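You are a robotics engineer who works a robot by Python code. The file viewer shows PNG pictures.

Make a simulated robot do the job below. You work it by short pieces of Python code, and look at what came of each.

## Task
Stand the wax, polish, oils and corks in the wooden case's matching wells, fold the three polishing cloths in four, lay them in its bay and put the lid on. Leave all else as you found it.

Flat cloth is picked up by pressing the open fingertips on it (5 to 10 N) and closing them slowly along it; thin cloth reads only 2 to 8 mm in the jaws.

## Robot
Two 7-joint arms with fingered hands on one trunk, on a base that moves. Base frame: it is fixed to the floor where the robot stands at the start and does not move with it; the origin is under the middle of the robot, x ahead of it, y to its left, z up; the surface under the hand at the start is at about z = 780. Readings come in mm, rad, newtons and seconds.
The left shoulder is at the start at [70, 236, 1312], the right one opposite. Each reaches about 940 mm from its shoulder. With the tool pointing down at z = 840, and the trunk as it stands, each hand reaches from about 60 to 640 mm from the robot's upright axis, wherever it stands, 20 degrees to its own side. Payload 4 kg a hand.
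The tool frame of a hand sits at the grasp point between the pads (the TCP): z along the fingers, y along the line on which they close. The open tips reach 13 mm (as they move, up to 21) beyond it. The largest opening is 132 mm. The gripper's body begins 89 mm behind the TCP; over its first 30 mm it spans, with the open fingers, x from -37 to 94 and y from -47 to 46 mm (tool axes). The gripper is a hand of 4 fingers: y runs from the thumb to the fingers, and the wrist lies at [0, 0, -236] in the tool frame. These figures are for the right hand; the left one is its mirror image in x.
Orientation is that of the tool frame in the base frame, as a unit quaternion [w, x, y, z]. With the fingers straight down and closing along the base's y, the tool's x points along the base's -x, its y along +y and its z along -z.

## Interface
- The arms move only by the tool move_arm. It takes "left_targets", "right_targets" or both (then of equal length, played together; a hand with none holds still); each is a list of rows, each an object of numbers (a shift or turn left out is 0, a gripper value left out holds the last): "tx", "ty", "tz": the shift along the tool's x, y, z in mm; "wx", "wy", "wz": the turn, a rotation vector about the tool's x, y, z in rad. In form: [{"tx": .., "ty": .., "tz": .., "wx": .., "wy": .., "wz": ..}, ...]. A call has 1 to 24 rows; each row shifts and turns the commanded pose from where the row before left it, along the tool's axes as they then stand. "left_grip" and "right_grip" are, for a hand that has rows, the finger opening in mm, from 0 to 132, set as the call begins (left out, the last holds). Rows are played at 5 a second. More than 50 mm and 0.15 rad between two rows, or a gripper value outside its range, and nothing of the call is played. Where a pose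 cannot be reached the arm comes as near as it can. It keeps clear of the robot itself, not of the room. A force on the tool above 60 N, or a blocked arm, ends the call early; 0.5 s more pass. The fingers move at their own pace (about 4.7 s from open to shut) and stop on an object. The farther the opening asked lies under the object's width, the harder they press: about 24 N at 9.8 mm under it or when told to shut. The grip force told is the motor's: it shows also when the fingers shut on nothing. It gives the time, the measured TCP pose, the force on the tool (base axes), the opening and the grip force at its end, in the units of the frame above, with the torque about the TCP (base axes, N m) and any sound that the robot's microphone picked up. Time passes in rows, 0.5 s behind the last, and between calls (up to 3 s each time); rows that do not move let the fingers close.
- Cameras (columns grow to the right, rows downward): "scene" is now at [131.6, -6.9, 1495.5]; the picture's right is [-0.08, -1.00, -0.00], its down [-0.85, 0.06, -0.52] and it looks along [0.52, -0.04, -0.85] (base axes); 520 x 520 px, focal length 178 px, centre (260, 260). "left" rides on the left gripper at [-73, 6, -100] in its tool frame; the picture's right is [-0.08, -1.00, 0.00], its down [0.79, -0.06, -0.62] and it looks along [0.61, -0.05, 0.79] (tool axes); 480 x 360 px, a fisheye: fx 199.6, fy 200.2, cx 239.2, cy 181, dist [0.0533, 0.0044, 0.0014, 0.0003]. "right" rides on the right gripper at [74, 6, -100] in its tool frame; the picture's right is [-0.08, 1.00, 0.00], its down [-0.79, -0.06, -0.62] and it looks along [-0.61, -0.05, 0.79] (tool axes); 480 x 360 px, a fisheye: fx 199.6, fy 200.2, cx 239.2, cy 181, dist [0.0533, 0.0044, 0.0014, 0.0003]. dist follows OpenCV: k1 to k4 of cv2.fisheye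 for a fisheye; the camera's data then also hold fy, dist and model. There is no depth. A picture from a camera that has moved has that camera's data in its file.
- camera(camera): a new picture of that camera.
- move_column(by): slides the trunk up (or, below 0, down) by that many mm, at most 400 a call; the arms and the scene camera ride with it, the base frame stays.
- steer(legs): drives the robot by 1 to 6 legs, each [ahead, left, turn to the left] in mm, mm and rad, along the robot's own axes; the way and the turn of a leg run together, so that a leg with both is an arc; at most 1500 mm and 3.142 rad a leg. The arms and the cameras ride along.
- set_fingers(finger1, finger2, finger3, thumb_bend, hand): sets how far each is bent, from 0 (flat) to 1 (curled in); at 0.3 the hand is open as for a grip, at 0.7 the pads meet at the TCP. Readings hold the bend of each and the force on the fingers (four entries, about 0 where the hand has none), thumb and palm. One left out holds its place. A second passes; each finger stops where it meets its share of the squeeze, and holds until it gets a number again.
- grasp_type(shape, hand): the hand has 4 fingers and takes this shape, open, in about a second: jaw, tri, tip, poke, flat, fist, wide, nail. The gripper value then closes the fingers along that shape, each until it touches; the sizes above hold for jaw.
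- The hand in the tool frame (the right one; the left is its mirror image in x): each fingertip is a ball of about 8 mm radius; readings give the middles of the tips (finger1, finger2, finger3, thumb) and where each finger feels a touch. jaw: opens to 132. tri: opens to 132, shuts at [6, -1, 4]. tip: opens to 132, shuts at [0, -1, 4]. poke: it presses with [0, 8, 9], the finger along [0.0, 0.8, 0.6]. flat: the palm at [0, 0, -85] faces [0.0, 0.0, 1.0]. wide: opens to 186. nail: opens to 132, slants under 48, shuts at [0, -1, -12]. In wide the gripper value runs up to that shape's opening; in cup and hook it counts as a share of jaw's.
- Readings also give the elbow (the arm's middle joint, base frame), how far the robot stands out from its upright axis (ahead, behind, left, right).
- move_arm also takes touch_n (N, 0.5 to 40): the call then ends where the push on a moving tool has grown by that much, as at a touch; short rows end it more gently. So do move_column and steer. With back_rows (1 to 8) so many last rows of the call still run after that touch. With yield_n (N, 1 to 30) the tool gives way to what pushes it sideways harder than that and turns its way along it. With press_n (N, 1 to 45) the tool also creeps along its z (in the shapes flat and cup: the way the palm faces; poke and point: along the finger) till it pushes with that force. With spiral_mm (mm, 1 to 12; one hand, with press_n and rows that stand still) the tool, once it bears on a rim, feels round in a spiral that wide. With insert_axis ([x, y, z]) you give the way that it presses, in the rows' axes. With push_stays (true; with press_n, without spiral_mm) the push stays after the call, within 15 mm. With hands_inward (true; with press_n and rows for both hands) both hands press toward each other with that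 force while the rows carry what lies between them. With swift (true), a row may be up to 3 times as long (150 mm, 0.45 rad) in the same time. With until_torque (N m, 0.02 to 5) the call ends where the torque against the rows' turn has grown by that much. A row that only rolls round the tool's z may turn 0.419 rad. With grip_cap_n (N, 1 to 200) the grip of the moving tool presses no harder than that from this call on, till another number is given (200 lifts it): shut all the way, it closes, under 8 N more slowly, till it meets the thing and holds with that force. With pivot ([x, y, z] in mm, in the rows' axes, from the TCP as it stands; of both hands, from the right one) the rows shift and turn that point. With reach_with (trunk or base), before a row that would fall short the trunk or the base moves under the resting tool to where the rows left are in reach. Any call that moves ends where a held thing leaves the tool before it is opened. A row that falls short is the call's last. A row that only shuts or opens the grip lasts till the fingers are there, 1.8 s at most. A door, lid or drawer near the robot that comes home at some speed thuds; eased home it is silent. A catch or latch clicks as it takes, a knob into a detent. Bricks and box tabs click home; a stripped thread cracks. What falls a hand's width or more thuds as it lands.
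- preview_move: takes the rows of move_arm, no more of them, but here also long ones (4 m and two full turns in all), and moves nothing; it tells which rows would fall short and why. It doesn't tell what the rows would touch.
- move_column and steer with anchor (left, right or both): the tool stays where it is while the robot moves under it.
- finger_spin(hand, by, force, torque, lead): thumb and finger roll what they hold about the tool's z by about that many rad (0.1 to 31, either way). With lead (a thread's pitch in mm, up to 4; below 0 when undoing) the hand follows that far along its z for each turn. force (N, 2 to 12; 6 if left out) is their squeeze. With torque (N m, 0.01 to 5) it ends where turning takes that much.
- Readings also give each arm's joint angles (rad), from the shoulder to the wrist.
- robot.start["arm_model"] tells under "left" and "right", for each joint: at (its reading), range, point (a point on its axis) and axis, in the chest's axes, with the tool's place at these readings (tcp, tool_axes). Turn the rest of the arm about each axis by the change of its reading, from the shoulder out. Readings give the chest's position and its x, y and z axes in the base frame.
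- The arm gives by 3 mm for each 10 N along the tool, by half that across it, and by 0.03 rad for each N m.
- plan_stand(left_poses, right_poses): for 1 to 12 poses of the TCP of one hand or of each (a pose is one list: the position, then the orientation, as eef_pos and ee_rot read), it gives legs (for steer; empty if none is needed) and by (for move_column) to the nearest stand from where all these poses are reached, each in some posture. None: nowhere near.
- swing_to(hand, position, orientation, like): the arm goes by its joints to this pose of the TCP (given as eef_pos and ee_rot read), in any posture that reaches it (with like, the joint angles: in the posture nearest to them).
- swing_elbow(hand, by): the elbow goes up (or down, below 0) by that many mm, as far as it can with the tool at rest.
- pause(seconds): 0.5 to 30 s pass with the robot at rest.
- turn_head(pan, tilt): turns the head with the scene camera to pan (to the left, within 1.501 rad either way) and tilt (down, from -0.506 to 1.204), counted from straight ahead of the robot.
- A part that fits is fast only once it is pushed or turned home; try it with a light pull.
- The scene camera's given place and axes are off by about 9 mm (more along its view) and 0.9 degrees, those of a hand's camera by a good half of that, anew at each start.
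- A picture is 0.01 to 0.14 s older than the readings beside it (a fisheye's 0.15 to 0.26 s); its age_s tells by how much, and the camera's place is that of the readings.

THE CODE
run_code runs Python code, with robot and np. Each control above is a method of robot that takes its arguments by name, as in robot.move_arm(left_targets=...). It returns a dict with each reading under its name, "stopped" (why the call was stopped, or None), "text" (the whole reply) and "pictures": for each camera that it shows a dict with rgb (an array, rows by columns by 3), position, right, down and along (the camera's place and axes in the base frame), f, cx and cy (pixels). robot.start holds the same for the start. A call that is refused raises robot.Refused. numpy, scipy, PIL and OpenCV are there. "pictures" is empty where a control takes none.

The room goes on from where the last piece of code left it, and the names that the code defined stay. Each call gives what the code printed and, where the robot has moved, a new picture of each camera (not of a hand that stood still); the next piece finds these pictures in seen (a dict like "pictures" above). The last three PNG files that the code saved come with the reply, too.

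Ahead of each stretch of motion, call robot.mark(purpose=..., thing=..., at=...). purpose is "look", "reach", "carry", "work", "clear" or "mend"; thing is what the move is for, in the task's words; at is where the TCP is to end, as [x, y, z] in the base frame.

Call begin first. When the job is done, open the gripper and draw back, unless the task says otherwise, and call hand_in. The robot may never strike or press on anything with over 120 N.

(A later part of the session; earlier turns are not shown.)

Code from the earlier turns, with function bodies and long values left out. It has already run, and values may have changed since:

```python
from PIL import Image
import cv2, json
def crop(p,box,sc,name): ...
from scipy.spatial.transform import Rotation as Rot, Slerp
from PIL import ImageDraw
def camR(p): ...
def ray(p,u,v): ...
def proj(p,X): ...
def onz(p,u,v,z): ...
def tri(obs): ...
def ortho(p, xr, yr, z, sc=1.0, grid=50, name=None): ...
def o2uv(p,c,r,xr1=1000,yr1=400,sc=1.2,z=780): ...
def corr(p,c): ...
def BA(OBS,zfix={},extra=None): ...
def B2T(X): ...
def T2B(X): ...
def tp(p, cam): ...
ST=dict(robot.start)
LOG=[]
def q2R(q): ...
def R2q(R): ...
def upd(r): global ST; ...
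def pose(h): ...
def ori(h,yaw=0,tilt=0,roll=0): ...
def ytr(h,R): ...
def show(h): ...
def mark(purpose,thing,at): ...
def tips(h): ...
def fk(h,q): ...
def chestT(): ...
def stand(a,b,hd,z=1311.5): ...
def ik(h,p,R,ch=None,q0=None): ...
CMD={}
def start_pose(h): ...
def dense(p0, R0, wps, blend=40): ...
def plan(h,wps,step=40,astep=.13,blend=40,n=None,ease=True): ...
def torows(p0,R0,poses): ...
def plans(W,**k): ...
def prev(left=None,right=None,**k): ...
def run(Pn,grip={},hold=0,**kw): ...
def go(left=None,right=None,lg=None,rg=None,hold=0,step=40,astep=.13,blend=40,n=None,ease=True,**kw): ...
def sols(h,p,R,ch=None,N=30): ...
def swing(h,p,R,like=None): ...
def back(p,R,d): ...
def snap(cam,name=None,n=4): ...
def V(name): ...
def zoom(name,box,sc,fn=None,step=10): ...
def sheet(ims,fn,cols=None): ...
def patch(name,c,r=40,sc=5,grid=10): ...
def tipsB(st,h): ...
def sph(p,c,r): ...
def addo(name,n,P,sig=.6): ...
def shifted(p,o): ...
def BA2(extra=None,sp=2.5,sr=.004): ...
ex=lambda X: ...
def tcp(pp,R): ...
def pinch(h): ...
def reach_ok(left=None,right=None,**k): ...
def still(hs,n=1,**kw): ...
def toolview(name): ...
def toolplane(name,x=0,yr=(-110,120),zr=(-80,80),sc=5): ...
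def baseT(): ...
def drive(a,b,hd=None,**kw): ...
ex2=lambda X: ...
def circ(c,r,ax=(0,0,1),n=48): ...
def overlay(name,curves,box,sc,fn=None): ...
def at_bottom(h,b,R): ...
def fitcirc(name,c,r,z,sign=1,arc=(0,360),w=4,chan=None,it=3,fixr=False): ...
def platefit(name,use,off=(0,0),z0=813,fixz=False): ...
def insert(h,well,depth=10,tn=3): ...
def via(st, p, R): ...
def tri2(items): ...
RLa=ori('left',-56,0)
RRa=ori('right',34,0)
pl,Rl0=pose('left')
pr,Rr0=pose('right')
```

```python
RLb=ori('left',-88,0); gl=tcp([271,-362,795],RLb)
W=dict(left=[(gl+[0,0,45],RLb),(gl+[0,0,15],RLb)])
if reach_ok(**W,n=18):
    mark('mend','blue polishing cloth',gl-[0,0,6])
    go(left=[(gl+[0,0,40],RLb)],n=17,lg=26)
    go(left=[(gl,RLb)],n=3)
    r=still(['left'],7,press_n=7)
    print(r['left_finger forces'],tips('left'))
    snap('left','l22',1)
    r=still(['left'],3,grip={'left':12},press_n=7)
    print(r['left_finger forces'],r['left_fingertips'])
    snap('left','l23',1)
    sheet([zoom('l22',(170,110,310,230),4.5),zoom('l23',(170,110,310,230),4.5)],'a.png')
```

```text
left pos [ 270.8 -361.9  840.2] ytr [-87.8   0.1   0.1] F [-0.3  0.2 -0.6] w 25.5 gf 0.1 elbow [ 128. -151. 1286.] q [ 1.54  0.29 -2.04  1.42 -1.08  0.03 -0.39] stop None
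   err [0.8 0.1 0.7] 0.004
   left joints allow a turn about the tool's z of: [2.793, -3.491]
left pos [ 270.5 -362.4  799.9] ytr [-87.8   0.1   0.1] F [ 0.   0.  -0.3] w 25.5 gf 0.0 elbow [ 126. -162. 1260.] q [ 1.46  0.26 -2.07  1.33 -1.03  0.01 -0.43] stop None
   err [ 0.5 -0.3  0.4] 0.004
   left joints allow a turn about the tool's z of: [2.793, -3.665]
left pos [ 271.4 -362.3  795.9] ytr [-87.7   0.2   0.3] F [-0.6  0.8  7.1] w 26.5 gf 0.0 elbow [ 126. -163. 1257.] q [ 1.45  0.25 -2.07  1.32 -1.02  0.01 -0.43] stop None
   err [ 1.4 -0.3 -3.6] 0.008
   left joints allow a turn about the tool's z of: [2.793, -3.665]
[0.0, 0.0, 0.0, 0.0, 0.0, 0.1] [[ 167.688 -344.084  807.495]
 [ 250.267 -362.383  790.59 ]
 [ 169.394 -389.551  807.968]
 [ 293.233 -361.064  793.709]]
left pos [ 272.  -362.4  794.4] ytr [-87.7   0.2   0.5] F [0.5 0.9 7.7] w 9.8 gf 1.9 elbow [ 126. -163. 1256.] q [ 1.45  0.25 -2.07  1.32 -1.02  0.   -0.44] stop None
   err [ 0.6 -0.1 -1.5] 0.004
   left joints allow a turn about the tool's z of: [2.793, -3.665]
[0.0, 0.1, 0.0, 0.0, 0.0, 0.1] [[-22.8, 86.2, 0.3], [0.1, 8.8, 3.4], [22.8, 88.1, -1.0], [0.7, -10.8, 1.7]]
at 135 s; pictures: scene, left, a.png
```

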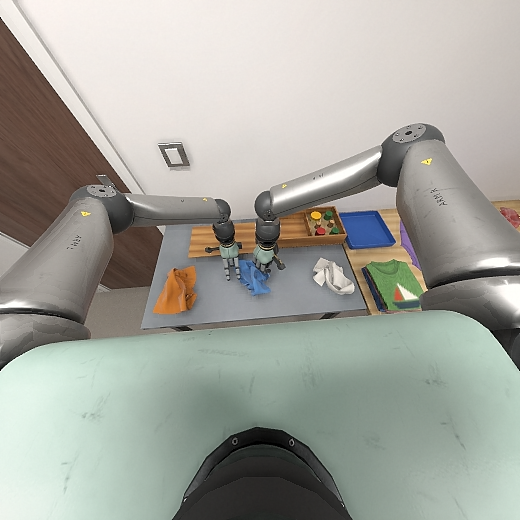

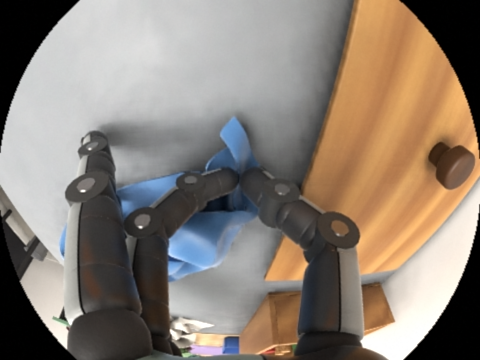

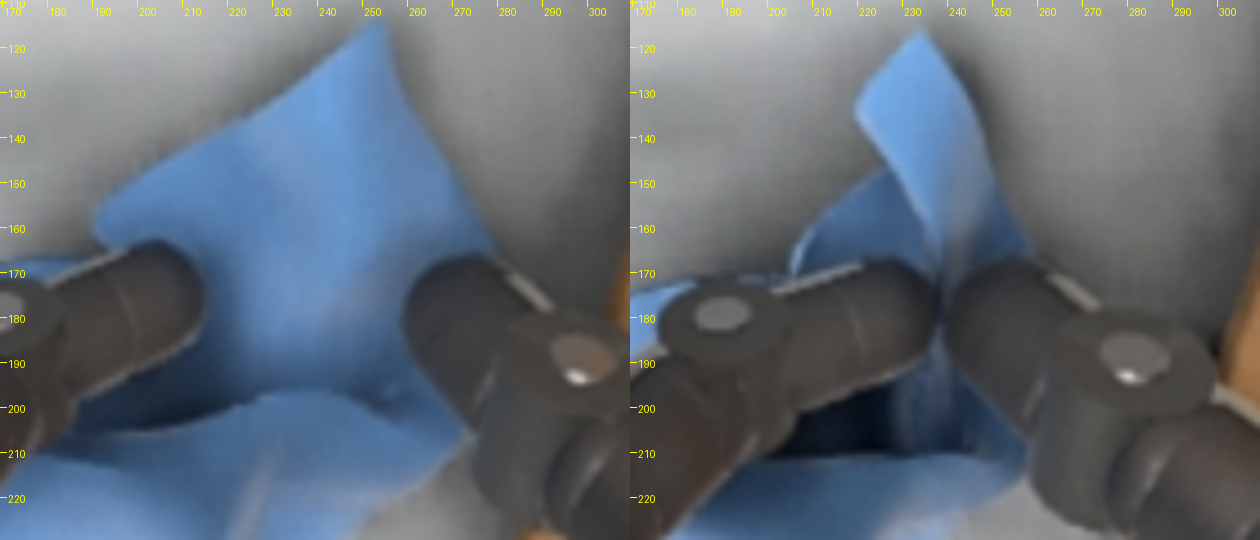

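```python
r=still(['left'],4,grip={'left':0},grip_cap_n=15)
print(r['left_finger forces'],r['left_fingertips'],r['left_bend'])
snap('left','l24',1)
pl,_=pose('left')
r=go(left=[(pl+[0,0,50],RLb)],step=12,hold=1)
print(r['left_finger forces'],r['left_fingertips'],r['left_bend'])
snap('left','l25',1)
sheet([zoom('l24',(170,110,310,230),4.5),zoom('l25',(170,110,310,230),4.5)],'a.png')
```

```text
left pos [ 272.3 -362.5  794.4] ytr [-87.7   0.2   0.5] F [1.1 0.7 7.1] w 7.4 gf 15.0 elbow [ 126. -163. 1256.] q [ 1.45  0.25 -2.07  1.32 -1.02  0.   -0.44] stop None
   err [ 0.4 -0.1  0. ] 0.0
   left joints allow a turn about the tool's z of: [2.793, -3.665]
[0.1, 0.0, 0.1, 0.0, 0.0, 0.0] [[-23.0, 87.0, 0.0], [0.1, 8.8, 3.4], [23.0, 81.2, 2.1], [0.2, -9.8, 1.5]] [0.16, 0.71, 0.23, 0.68]
left pos [ 271.2 -361.3  841.5] ytr [-88.   -0.1  -0.3] F [-0.2 -0.2 -0.7] w 5.5 gf 15.0 elbow [ 127. -152. 1285.] q [ 1.53  0.29 -2.03  1.4  -1.1   0.04 -0.4 ] stop None
   err [-1.2  1.2 -2.9] 0.006
   left joints allow a turn about the tool's z of: [2.793, -3.491]
[0.0, 0.0, 0.1, 0.1, 0.0, 0.0] [[-23.0, 87.0, 0.0], [0.3, 7.0, 3.4], [23.2, 78.4, 4.3], [0.2, -9.8, 1.5]] [0.16, 0.71, 0.27, 0.69]
at 140 s; pictures: scene, left, a.png
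```

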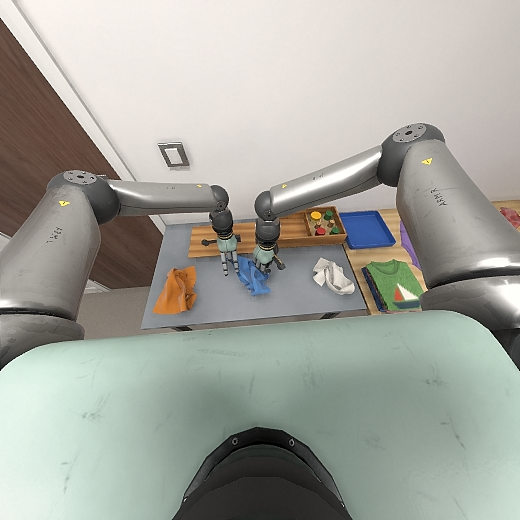

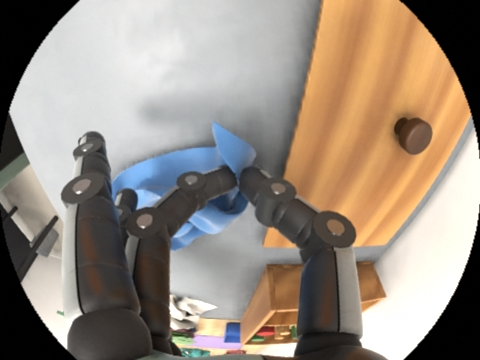

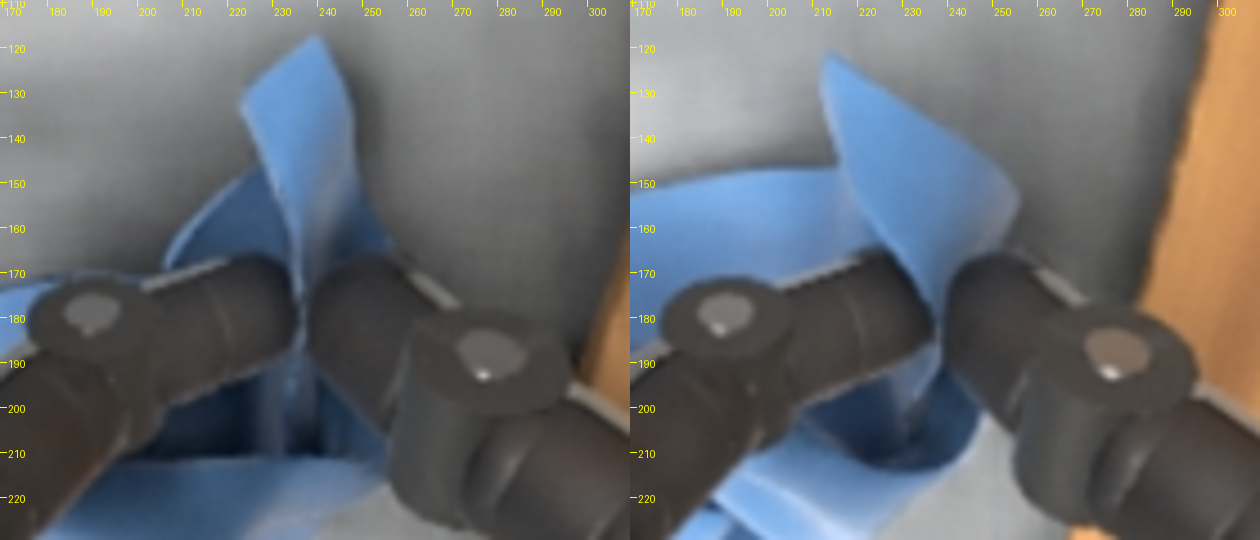

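```python
mark('mend','blue polishing cloth',[185,-503,790])
upd(robot.grasp_type(shape='tip',hand='right')); CMD.clear()
upd(robot.pause(seconds=.5)); show('left')
snap('right','r26'); snap('left','l26'); snap('scene','s26')
sheet([zoom('r26',(180,30,380,230),3.2),ortho(V('r26'),(90,290),(-570,-370),786,3.2,10)],'a.png')
sheet([zoom('l26',(90,110,290,270),3.2),ortho(V('s26'),(90,330),(-570,-330),786,2.6,10)],'b.png')
```

```text
left pos [ 271.2 -361.5  841.3] ytr [-88.1  -0.1  -0.5] F [-0.2 -0.3 -0.5] w 5.5 gf 15.6 elbow [ 127. -152. 1285.] q [ 1.53  0.29 -2.03  1.4  -1.1   0.04 -0.4 ] stop None
at 141 s; pictures: scene, right, a.png, b.png
```

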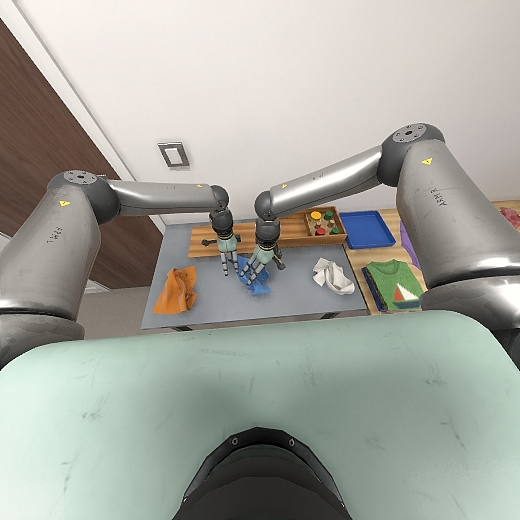

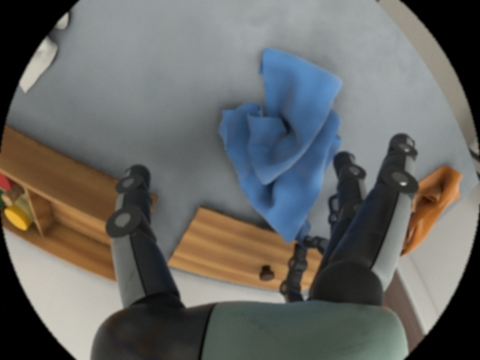

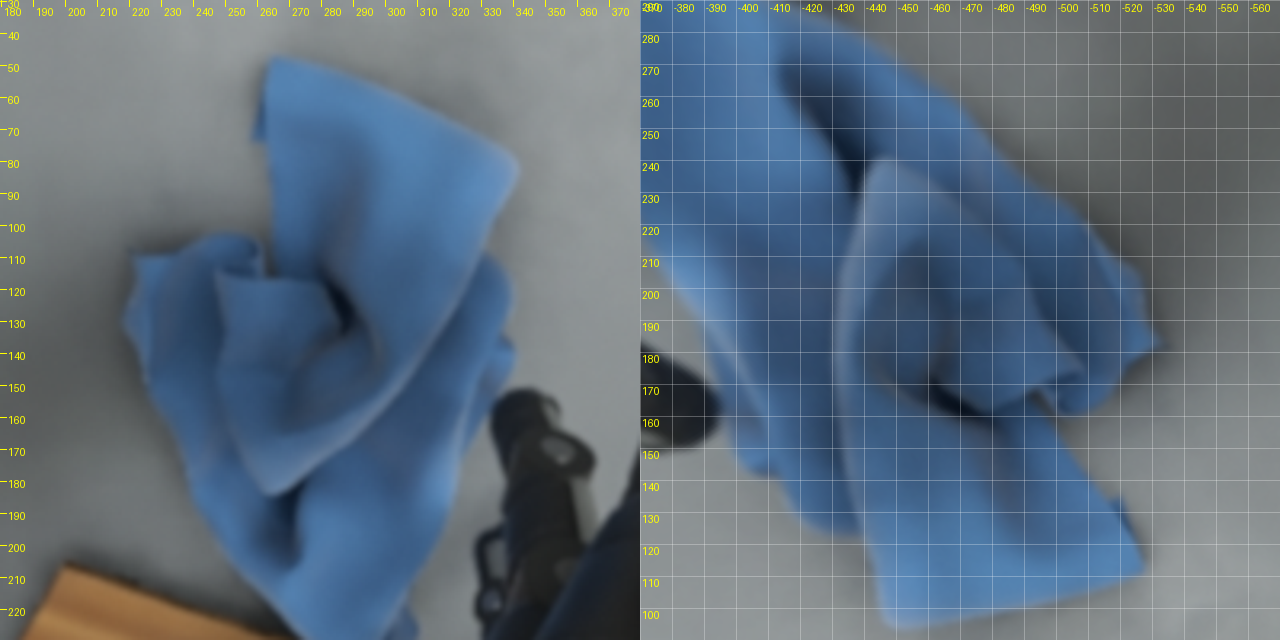

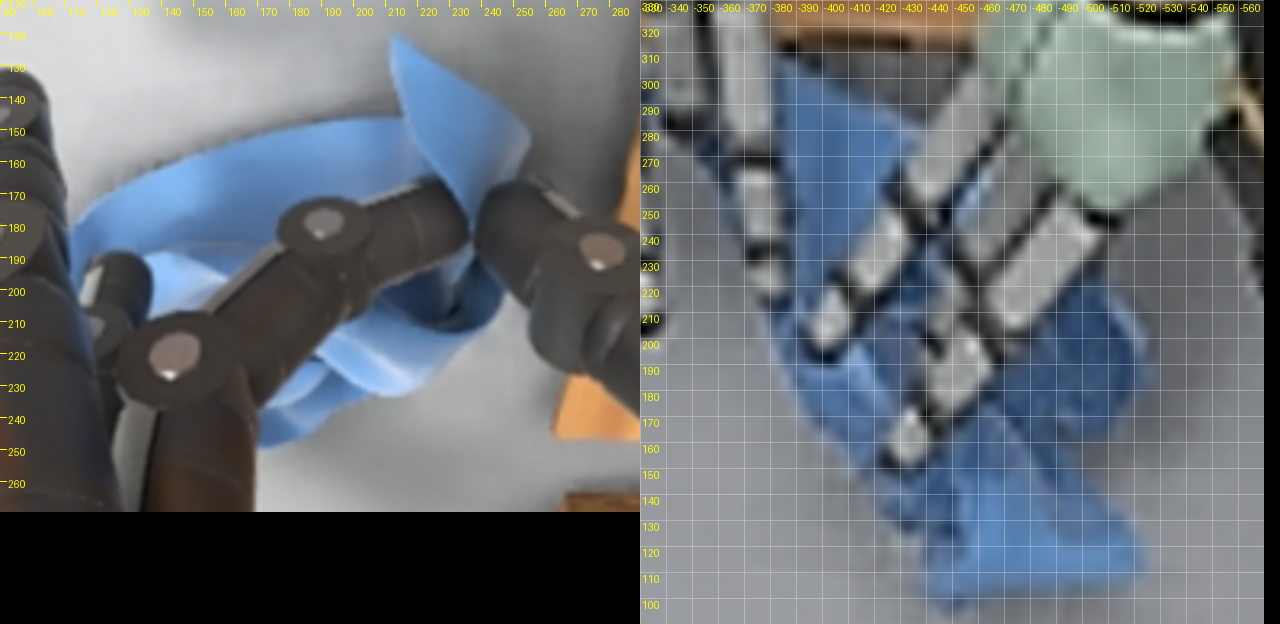

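```python
pl,Rl0=pose('left'); pr,Rr0=pose('right')
RRh=ori('right',75,45)
W=dict(left=[(pl+[-10,0,120],RLb),(np.array([215,-370,1105]),RLb)],right=[(np.array([175,-600,900]),ori('right',50,15)),(np.array([180,-590,930]),RRh)])
if reach_ok(**W,n=14):
    mark('work','blue polishing cloth',[215,-370,1105])
    go(**W,n=14,rg=50,hold=4)
    snap('right','r27'); snap('left','l27'); snap('scene','s27')
    zoom('s27',(170,150,310,310),6,'a.png')
```

```text
left pos [ 214.3 -371.9 1105.1] ytr [-88.1  -0.1  -0.2] F [-0.3 -0.1 -0.7] w 5.5 gf 14.3 elbow [  73. -123. 1485.] q [ 2.15  0.38 -2.    1.86 -1.22  0.46 -0.09] stop None
   err [-0.7 -1.9  0.1] 0.005
right pos [ 179.3 -589.9  930.7] ytr [75.5 44.9 -0.2] F [-0.3 -0.2  0.2] w 51.3 gf 0.1 elbow [ -33. -994. 1301.] q [ 1.61  1.11 -2.18  2.09 -0.34  0.09 -0.47] stop None
   err [-0.7  0.1  0.7] 0.006
   left joints allow a turn about the tool's z of: [3.142, -3.142] | right joints allow a turn about the tool's z of: [3.491, -2.618]
at 146 s; pictures: scene, right, left, a.png
```

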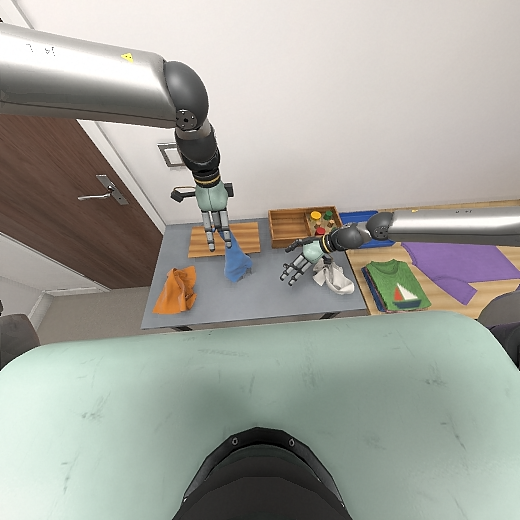

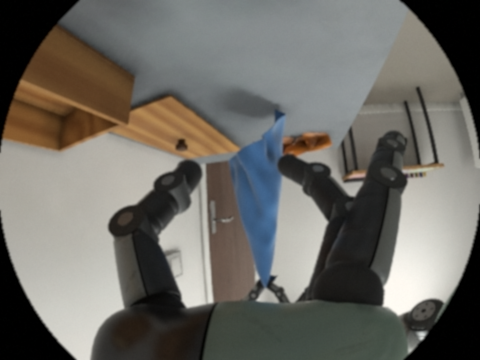

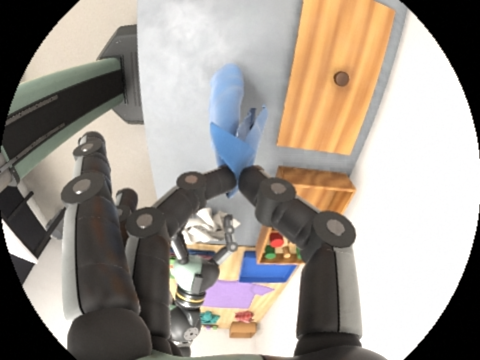

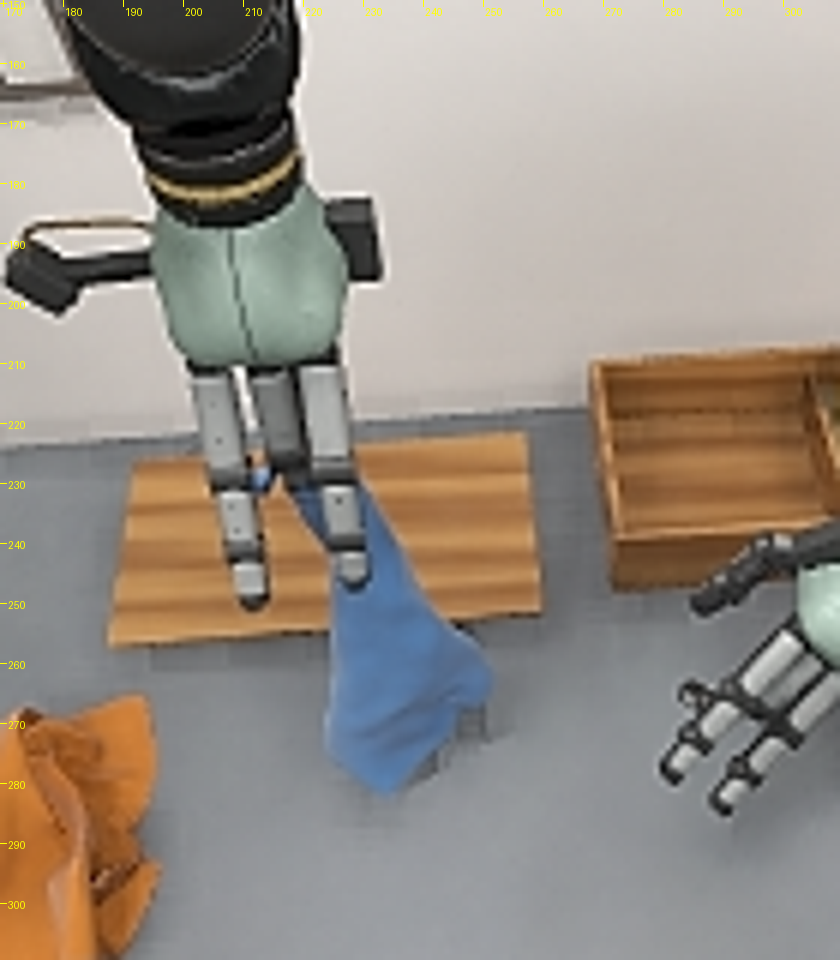

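```python
VC={}
def view(name,target,half=150,size=640,up=(0,0,1),gamma=1.0,stretch=True):
    q=V(name); o=q['position']; al=np.array(target,float)-o; Dd=np.linalg.norm(al); al/=Dd
    rt=np.cross(al,up); rt/=np.linalg.norm(rt); dn=np.cross(al,rt); f=size/2*Dd/half
    vc=dict(position=o,right=rt,down=dn,along=al,f=f,cx=size/2,cy=size/2); VC[name]=vc
    U,Vv=np.meshgrid(np.arange(size),np.arange(size)); P=o+al+((U-size/2)/f)[...,None]*rt+((Vv-size/2)/f)[...,None]*dn
    uv=proj(q,P).astype(np.float32); im=cv2.remap(q['rgb'],uv[...,0],uv[...,1],cv2.INTER_CUBIC)
    I=Image.fromarray(im); d=ImageDraw.Draw(I,'RGBA')
    for k in range(0,size,50):
        d.line([(k,0),(k,6)],fill='yellow'); d.text((k+2,6),str(k),fill='yellow'); d.line([(0,k),(6,k)],fill='yellow'); d.text((8,k),str(k),fill='yellow')
    return I
def triv(**k): return tri([(VC[n],*uv) for n,uv in k.items()])
sheet([view('r27',(210,-390,930),200),view('l27',(210,-385,900),110,up=(1,0,0))],'a.png')
```

```text
at 146 s; pictures: a.png
```

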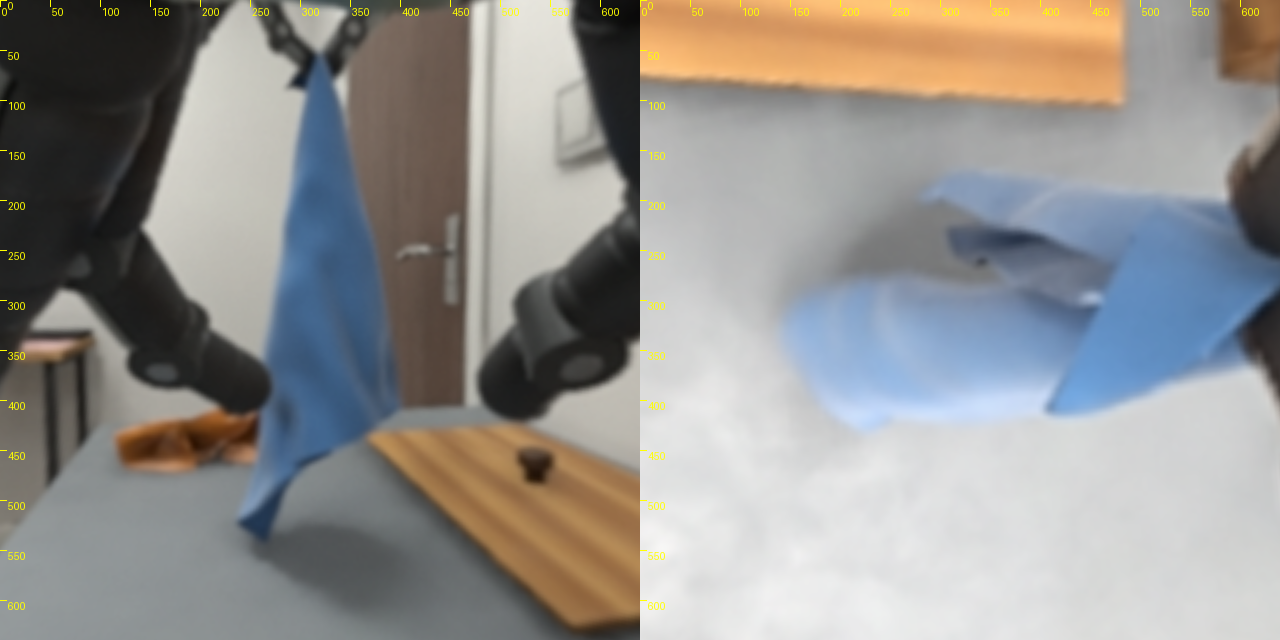

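```python
print(triv(r27=(398,410),l27=(282,200))); print(triv(r27=(265,542),l27=(225,430)))
def spin(h,deg,shift=(0,0,0),hold=2,**kw):
    p0,R0=start_pose(h); n=int(np.ceil(abs(np.radians(deg))/.36))+1
    w=np.ones(n); w[0]=w[-1]=.5; s=np.cumsum(w)/w.sum()
    return run({h:[(p0+np.array(shift)*x,Rot.from_euler('z',deg*x,degrees=True)*R0) for x in s]},hold=hold,**kw)
try:
    spin('left',-165,hold=5)
except robot.Refused as e: print(e)
snap('right','r28'); snap('left','l28'); snap('scene','s28')
sheet([view('r28',(210,-390,900),150),view('l28',(210,-385,900),110,up=(1,0,0)),view('s28',(210,-385,900),150)],'a.png',2)
```

```text
(array([ 260.108, -381.06 ,  867.623]), [array([-7.3,  1.3]), array([  4.4, -12.4])])
(array([ 167.931, -373.503,  783.808]), [array([-12.8,  -0.8]), array([  2.3, -18.1])])
left pos [ 213.9 -371.3 1105.2] ytr [107.1   0.2  -0.2] F [-0.  -0.1 -0.7] w 5.4 gf 15.6 elbow [  42. -157. 1541.] q [ 2.36  0.26 -2.29  1.91 -0.89  0.57 -2.85] stop None
   err [-1.1 -1.3  0.2] 0.005
   left joints allow a turn about the tool's z of: [0.175, -5.934]
at 151 s; pictures: scene, left, a.png
```

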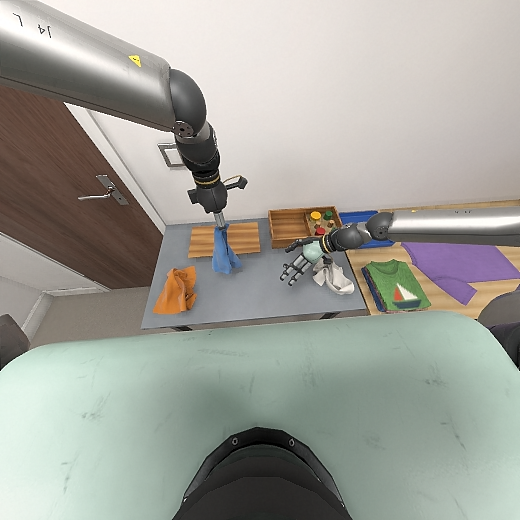

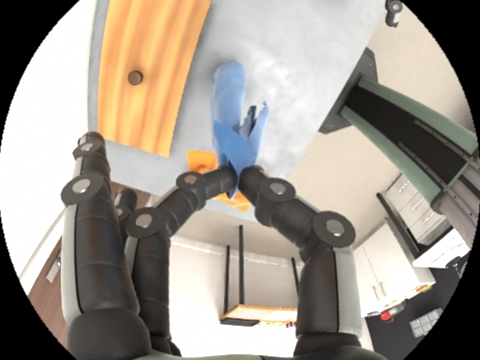

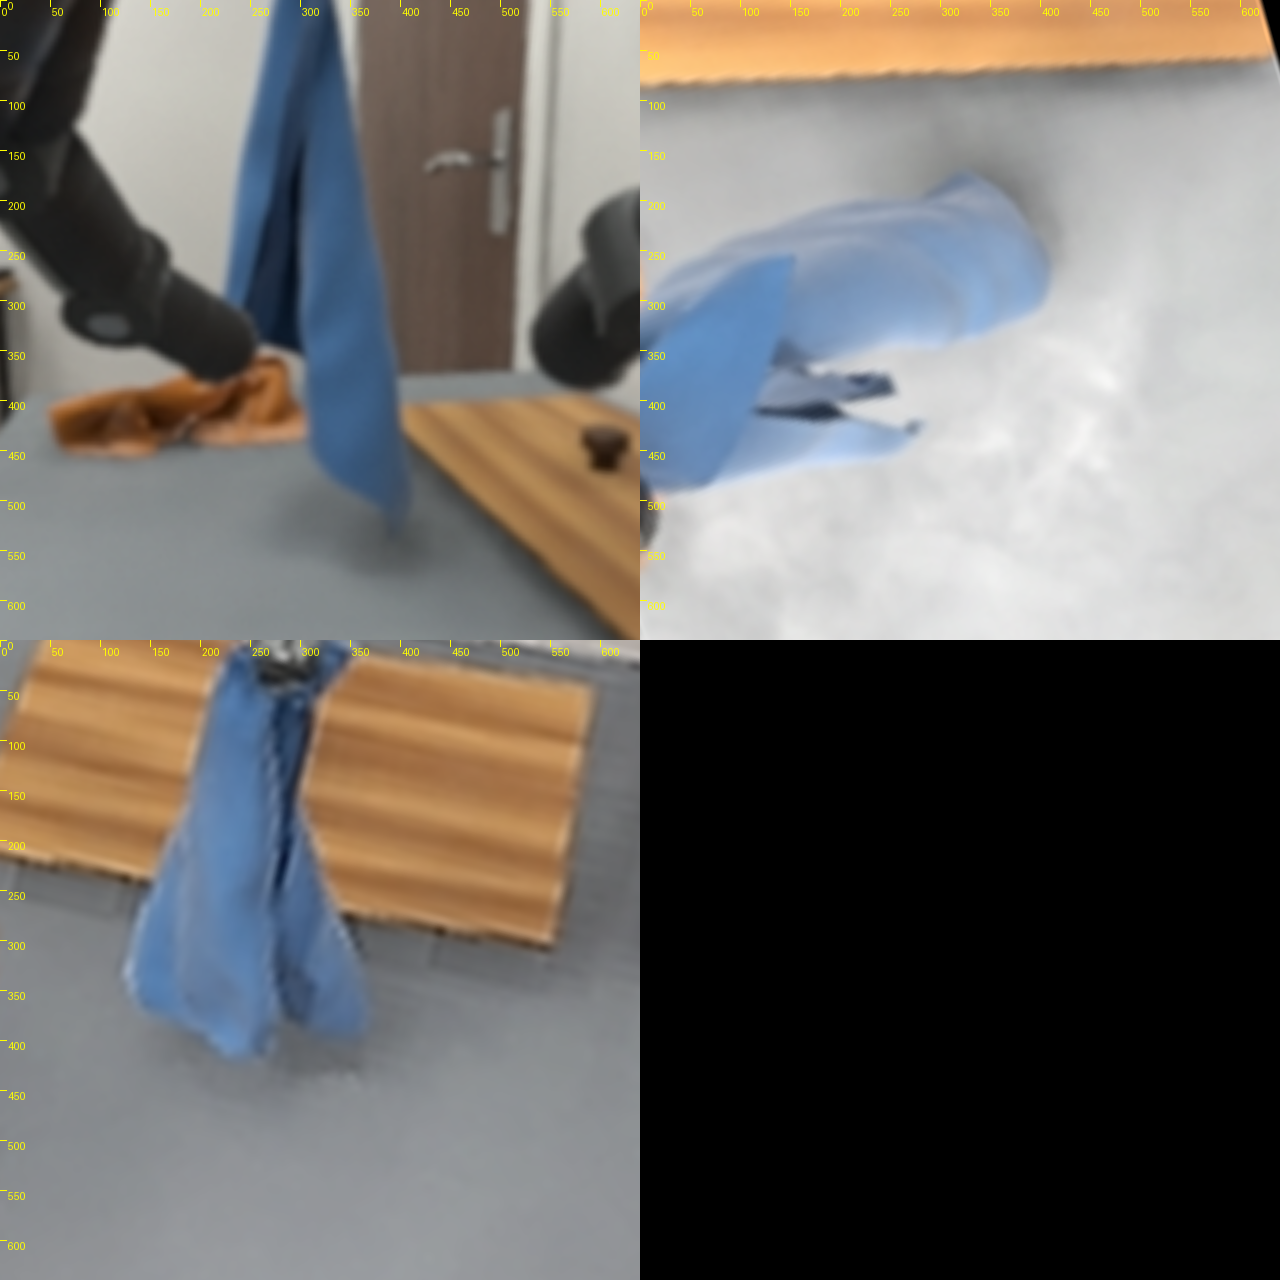

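```python
snap('right','r28',8); snap('left','l28',8); snap('scene','s28',8)
sheet([view('r28',(185,-385,880),70),view('l28',(185,-375,880),55,up=(1,0,0)),view('s28',(190,-375,880),80)],'a.png',2)
print(V('l28')['position'],V('r28')['position'],V('s28')['position'])
for z in [850,870,890]: print(z,onz(V('l28'),264.5,101,z),onz(V('l28'),255,106,z))
```

```text
[ 239.203 -440.351 1198.118] [ 143.412 -711.655  951.292] [-165.095 -464.585 1510.364]
850 [ 162.081 -368.525  850.   ] [ 173.848 -353.597  850.   ]
870 [ 166.512 -372.651  870.   ] [ 177.603 -358.582  870.   ]
890 [ 170.942 -376.778  890.   ] [ 181.358 -363.566  890.   ]
at 152 s; pictures: a.png
```

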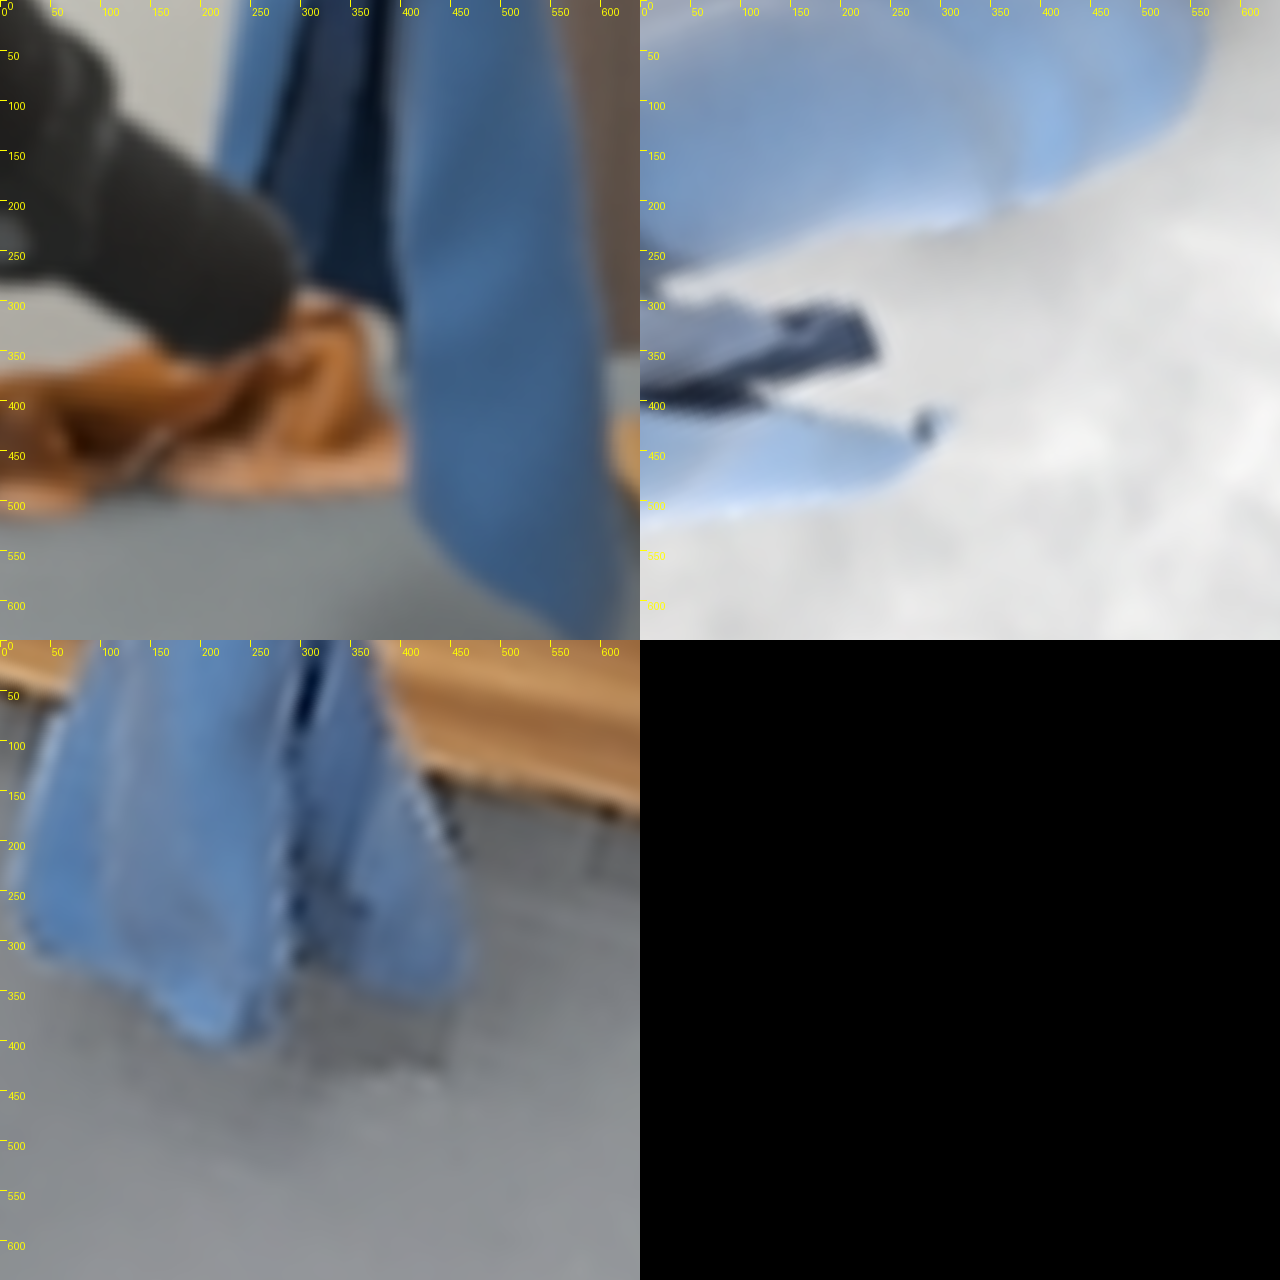

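```python
print(triv(l28=(312,413),s28=(280,395)))
RRk=ori('right',58,50); Pk=np.array([168,-363,897.]); gk=tcp(Pk,RRk)
W=dict(right=[(back(gk,RRk,45),RRk)])
if reach_ok(right=W['right']+[(gk,RRk)]):
    mark('reach','blue polishing cloth',gk)
    go(**W,rg=28,hold=2,step=30)
    snap('right','r29'); snap('left','l29'); snap('scene','s29')
    sheet([view('r29',(175,-370,890),60),view('l29',(175,-380,885),60,up=(1,0,0)),view('s29',(175,-380,885),80)],'a.png',2)
```

```text
(array([ 168.053, -371.636,  877.301]), [array([-7.7, -0.6]), array([5.1, 2. ])])
right pos [ 146.3 -393.7  929.2] ytr [58.2 50.  -0.2] F [-0.4 -0.1 -0.2] w 26.3 gf 0.1 elbow [  75. -874. 1229.] q [ 1.34  0.62 -2.05  2.2  -0.11 -0.69 -0.13] stop None
   err [-0.7  0.9  0.4] 0.003
   right joints allow a turn about the tool's z of: [4.014, -3.142]
at 155 s; pictures: scene, right, a.png
```

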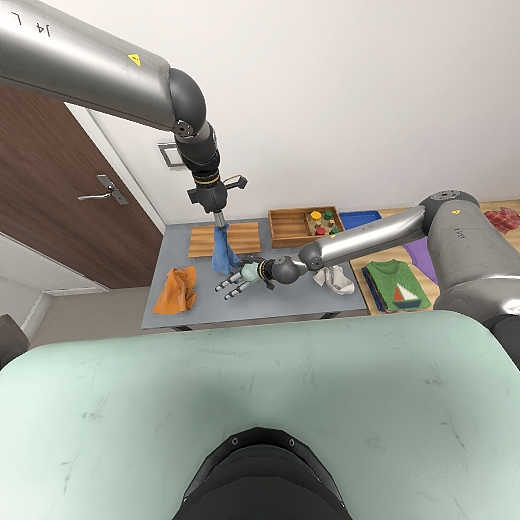

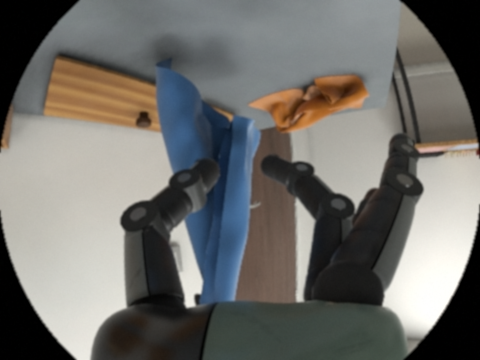

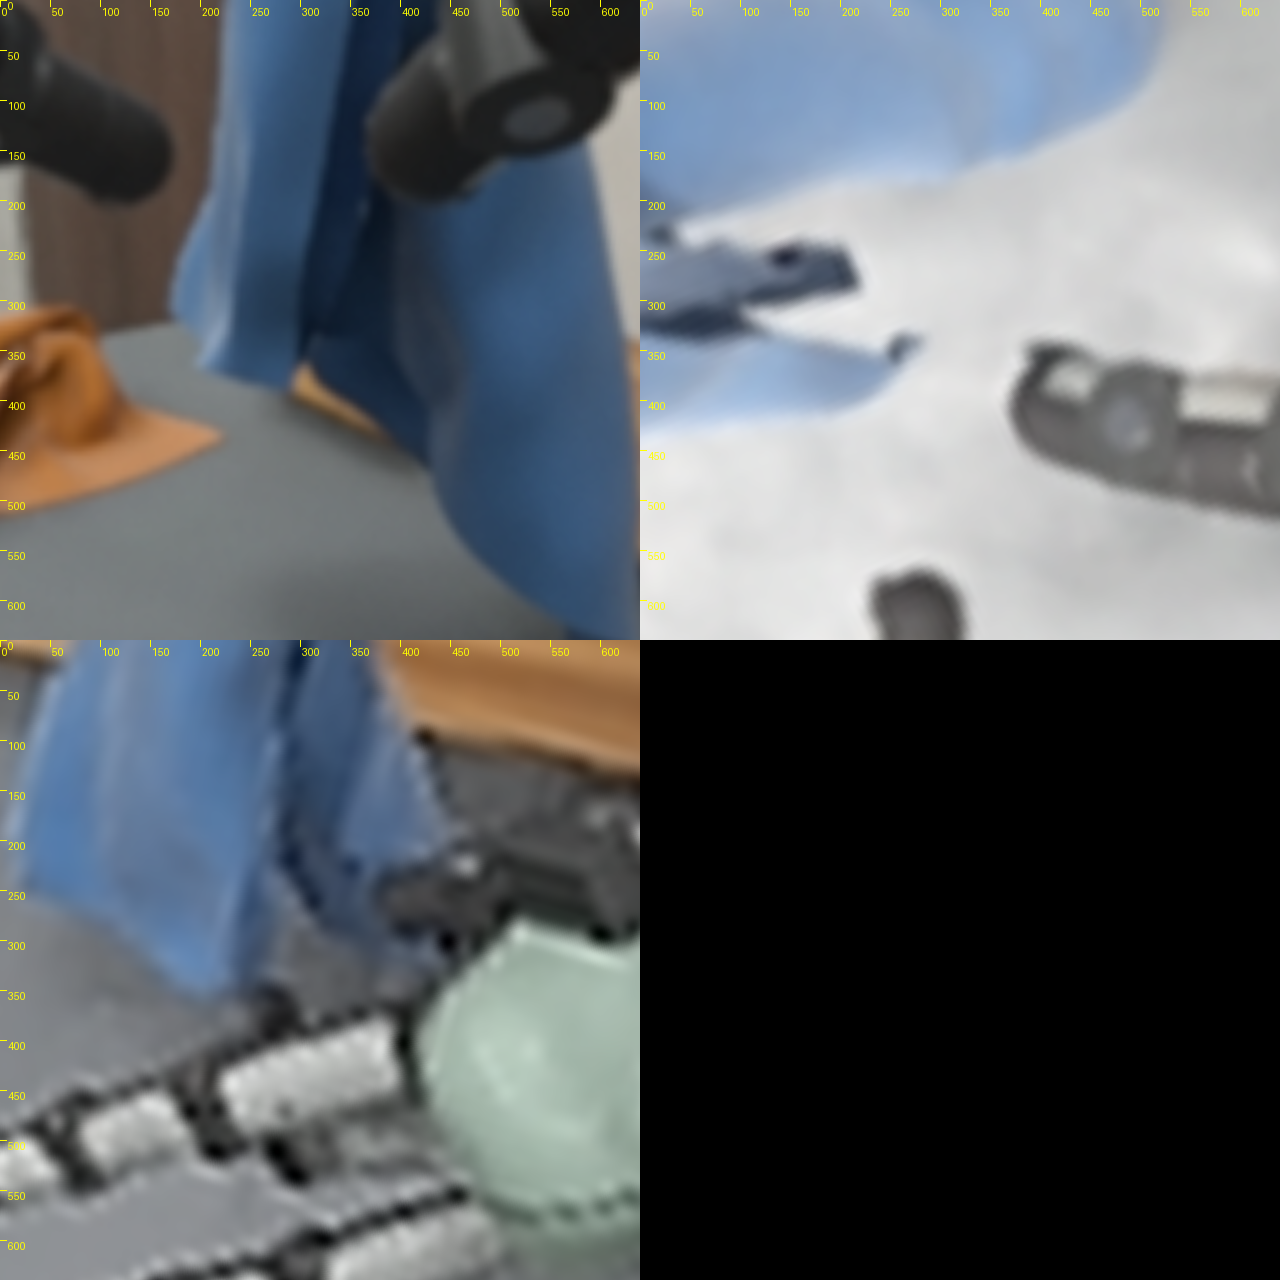

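```python
K1,res=triv(r29=(292,390),l29=(282,341)); print(K1,res)
print(proj(VC['l29'],tips('right')[[1,3]]),proj(VC['r29'],tips('right')[[1,3]]),tips('right')[[1,3]])
print(triv(r29=(200,365),l29=(100,318)), triv(r29=(305,335),l29=(218,288)))
```

```text
[ 168.59  -370.685  877.5  ] [array([3. , 0.9]), array([-2.1,  2.2])]
[[267.25  626.074]
 [409.5   421.229]] [[101.781 145.298]
 [415.952 135.205]] [[ 129.827 -378.601  925.606]
 [ 167.304 -402.788  926.697]]
(array([ 170.68 , -332.31 ,  871.493]), [array([1.4, 0.5]), array([-1. ,  1.2])]) (array([ 179.745, -359.622,  883.437]), [array([2.4, 0.8]), array([-1.8,  1.9])])
at 155 s; pictures: none, as the robot has not moved
```

```python
RRk=ori('right',68,50); Pk=np.array([166.5,-361.5,889.]); gk=tcp(Pk,RRk)
go(right=[(back(gk,RRk,20),RRk),(gk,RRk)],n=5,rg=23,hold=2)
snap('right','r30'); snap('left','l30')
sheet([view('r30',(172,-365,890),45),view('l30',(175,-370,885),60,up=(1,0,0))],'a.png',2)
print(tips('right')[[1,3]])
```

```text
right pos [ 164.  -364.7  891.2] ytr [68.1 49.6 -0.1] F [-0.5 -0.3  0.4] w 24.3 gf 0.1 elbow [  89. -845. 1222.] q [ 1.33  0.52 -2.07  1.99 -0.1  -0.44 -0.22] stop None
   err [-0.3 -0.3 -0.7] 0.007
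   right joints allow a turn about the tool's z of: [4.189, -2.967]
[[ 148.275 -354.393  887.286]
 [ 183.899 -370.592  888.619]]
at 157 s; pictures: scene, right, a.png
```

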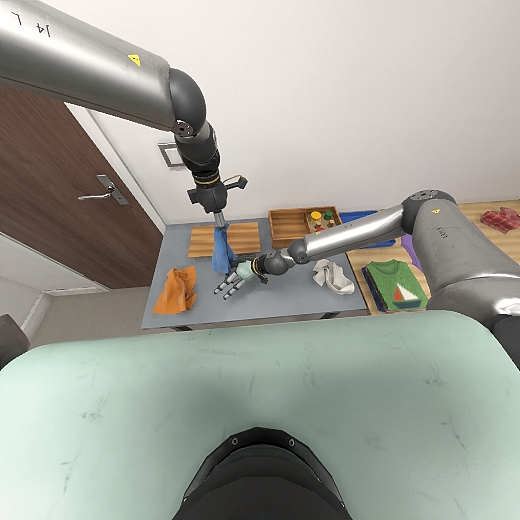

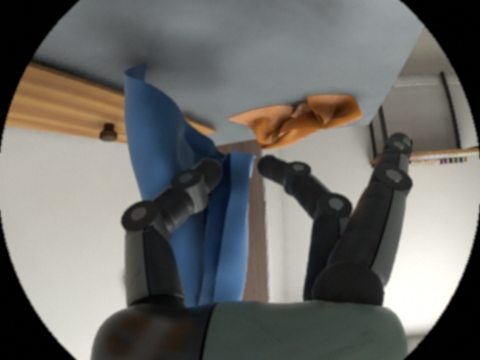

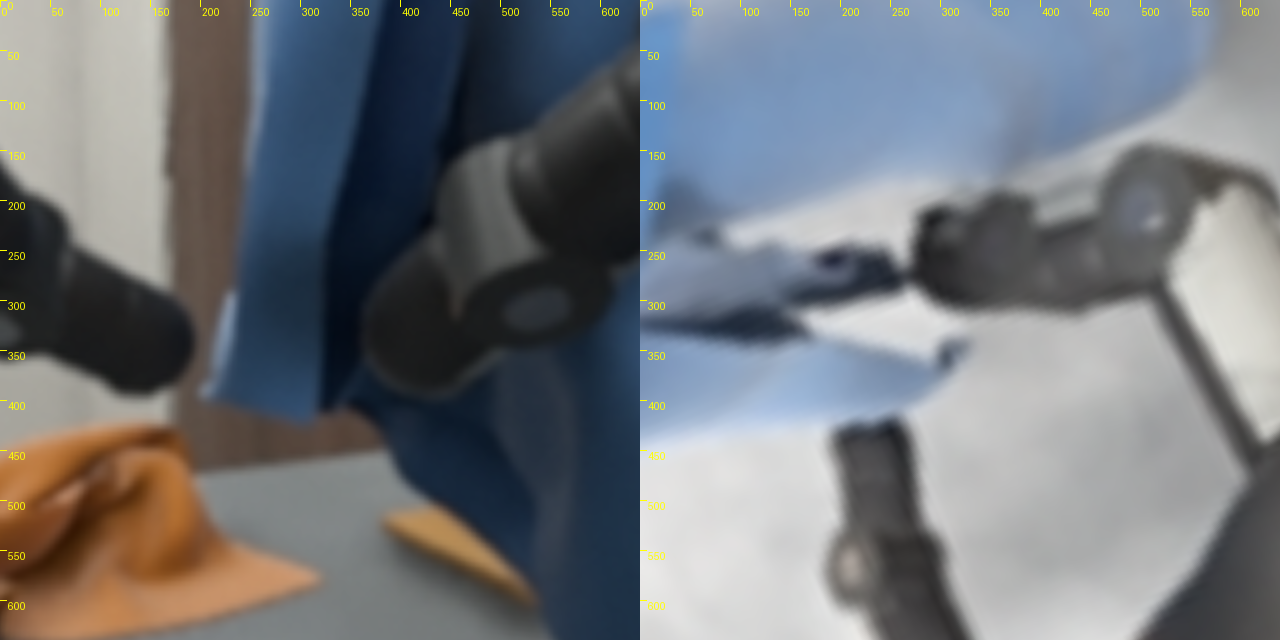

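```python
p0,R0=start_pose('right')
r=run({'right':[(p0+[-1,1,1],R0),(p0+[-1.5,2,2],R0)]},grip={'right':0},grip_cap_n=15,hold=4)
print(r['right_fingertips'])
p0,R0=start_pose('right')
go(right=[(p0+[-10,-35,15],R0)],n=4,hold=2)
snap('right','r31'); snap('left','l31')
sheet([view('r31',pinch('right'),45),view('l31',(175,-380,885),70,up=(1,0,0))],'a.png',2)
```

```text
right pos [ 161.9 -362.9  894.1] ytr [68.1 49.6 -0.1] F [-0.3 -0.4  0.1] w 0.0 gf 15.0 elbow [  90. -844. 1223.] q [ 1.33  0.52 -2.07  2.   -0.11 -0.45 -0.21] stop None
   err [-0.9 -0.6  0.2] 0.007
   right joints allow a turn about the tool's z of: [4.189, -2.967]
[[22.4, 99.8, -10.1], [0.5, 6.9, 7.3], [-23.0, 101.6, -11.1], [0.4, -10.5, 4.9]]
right pos [ 152.1 -397.8  909.2] ytr [68.  49.5 -0. ] F [-0.4 -0.2  0.3] w 0.0 gf 14.4 elbow [  74. -880. 1236.] q [ 1.36  0.64 -2.08  2.1  -0.12 -0.44 -0.24] stop None
   err [-0.7 -0.5  0.3] 0.008
   right joints allow a turn about the tool's z of: [3.491, -2.967]
at 160 s; pictures: scene, right, a.png
```

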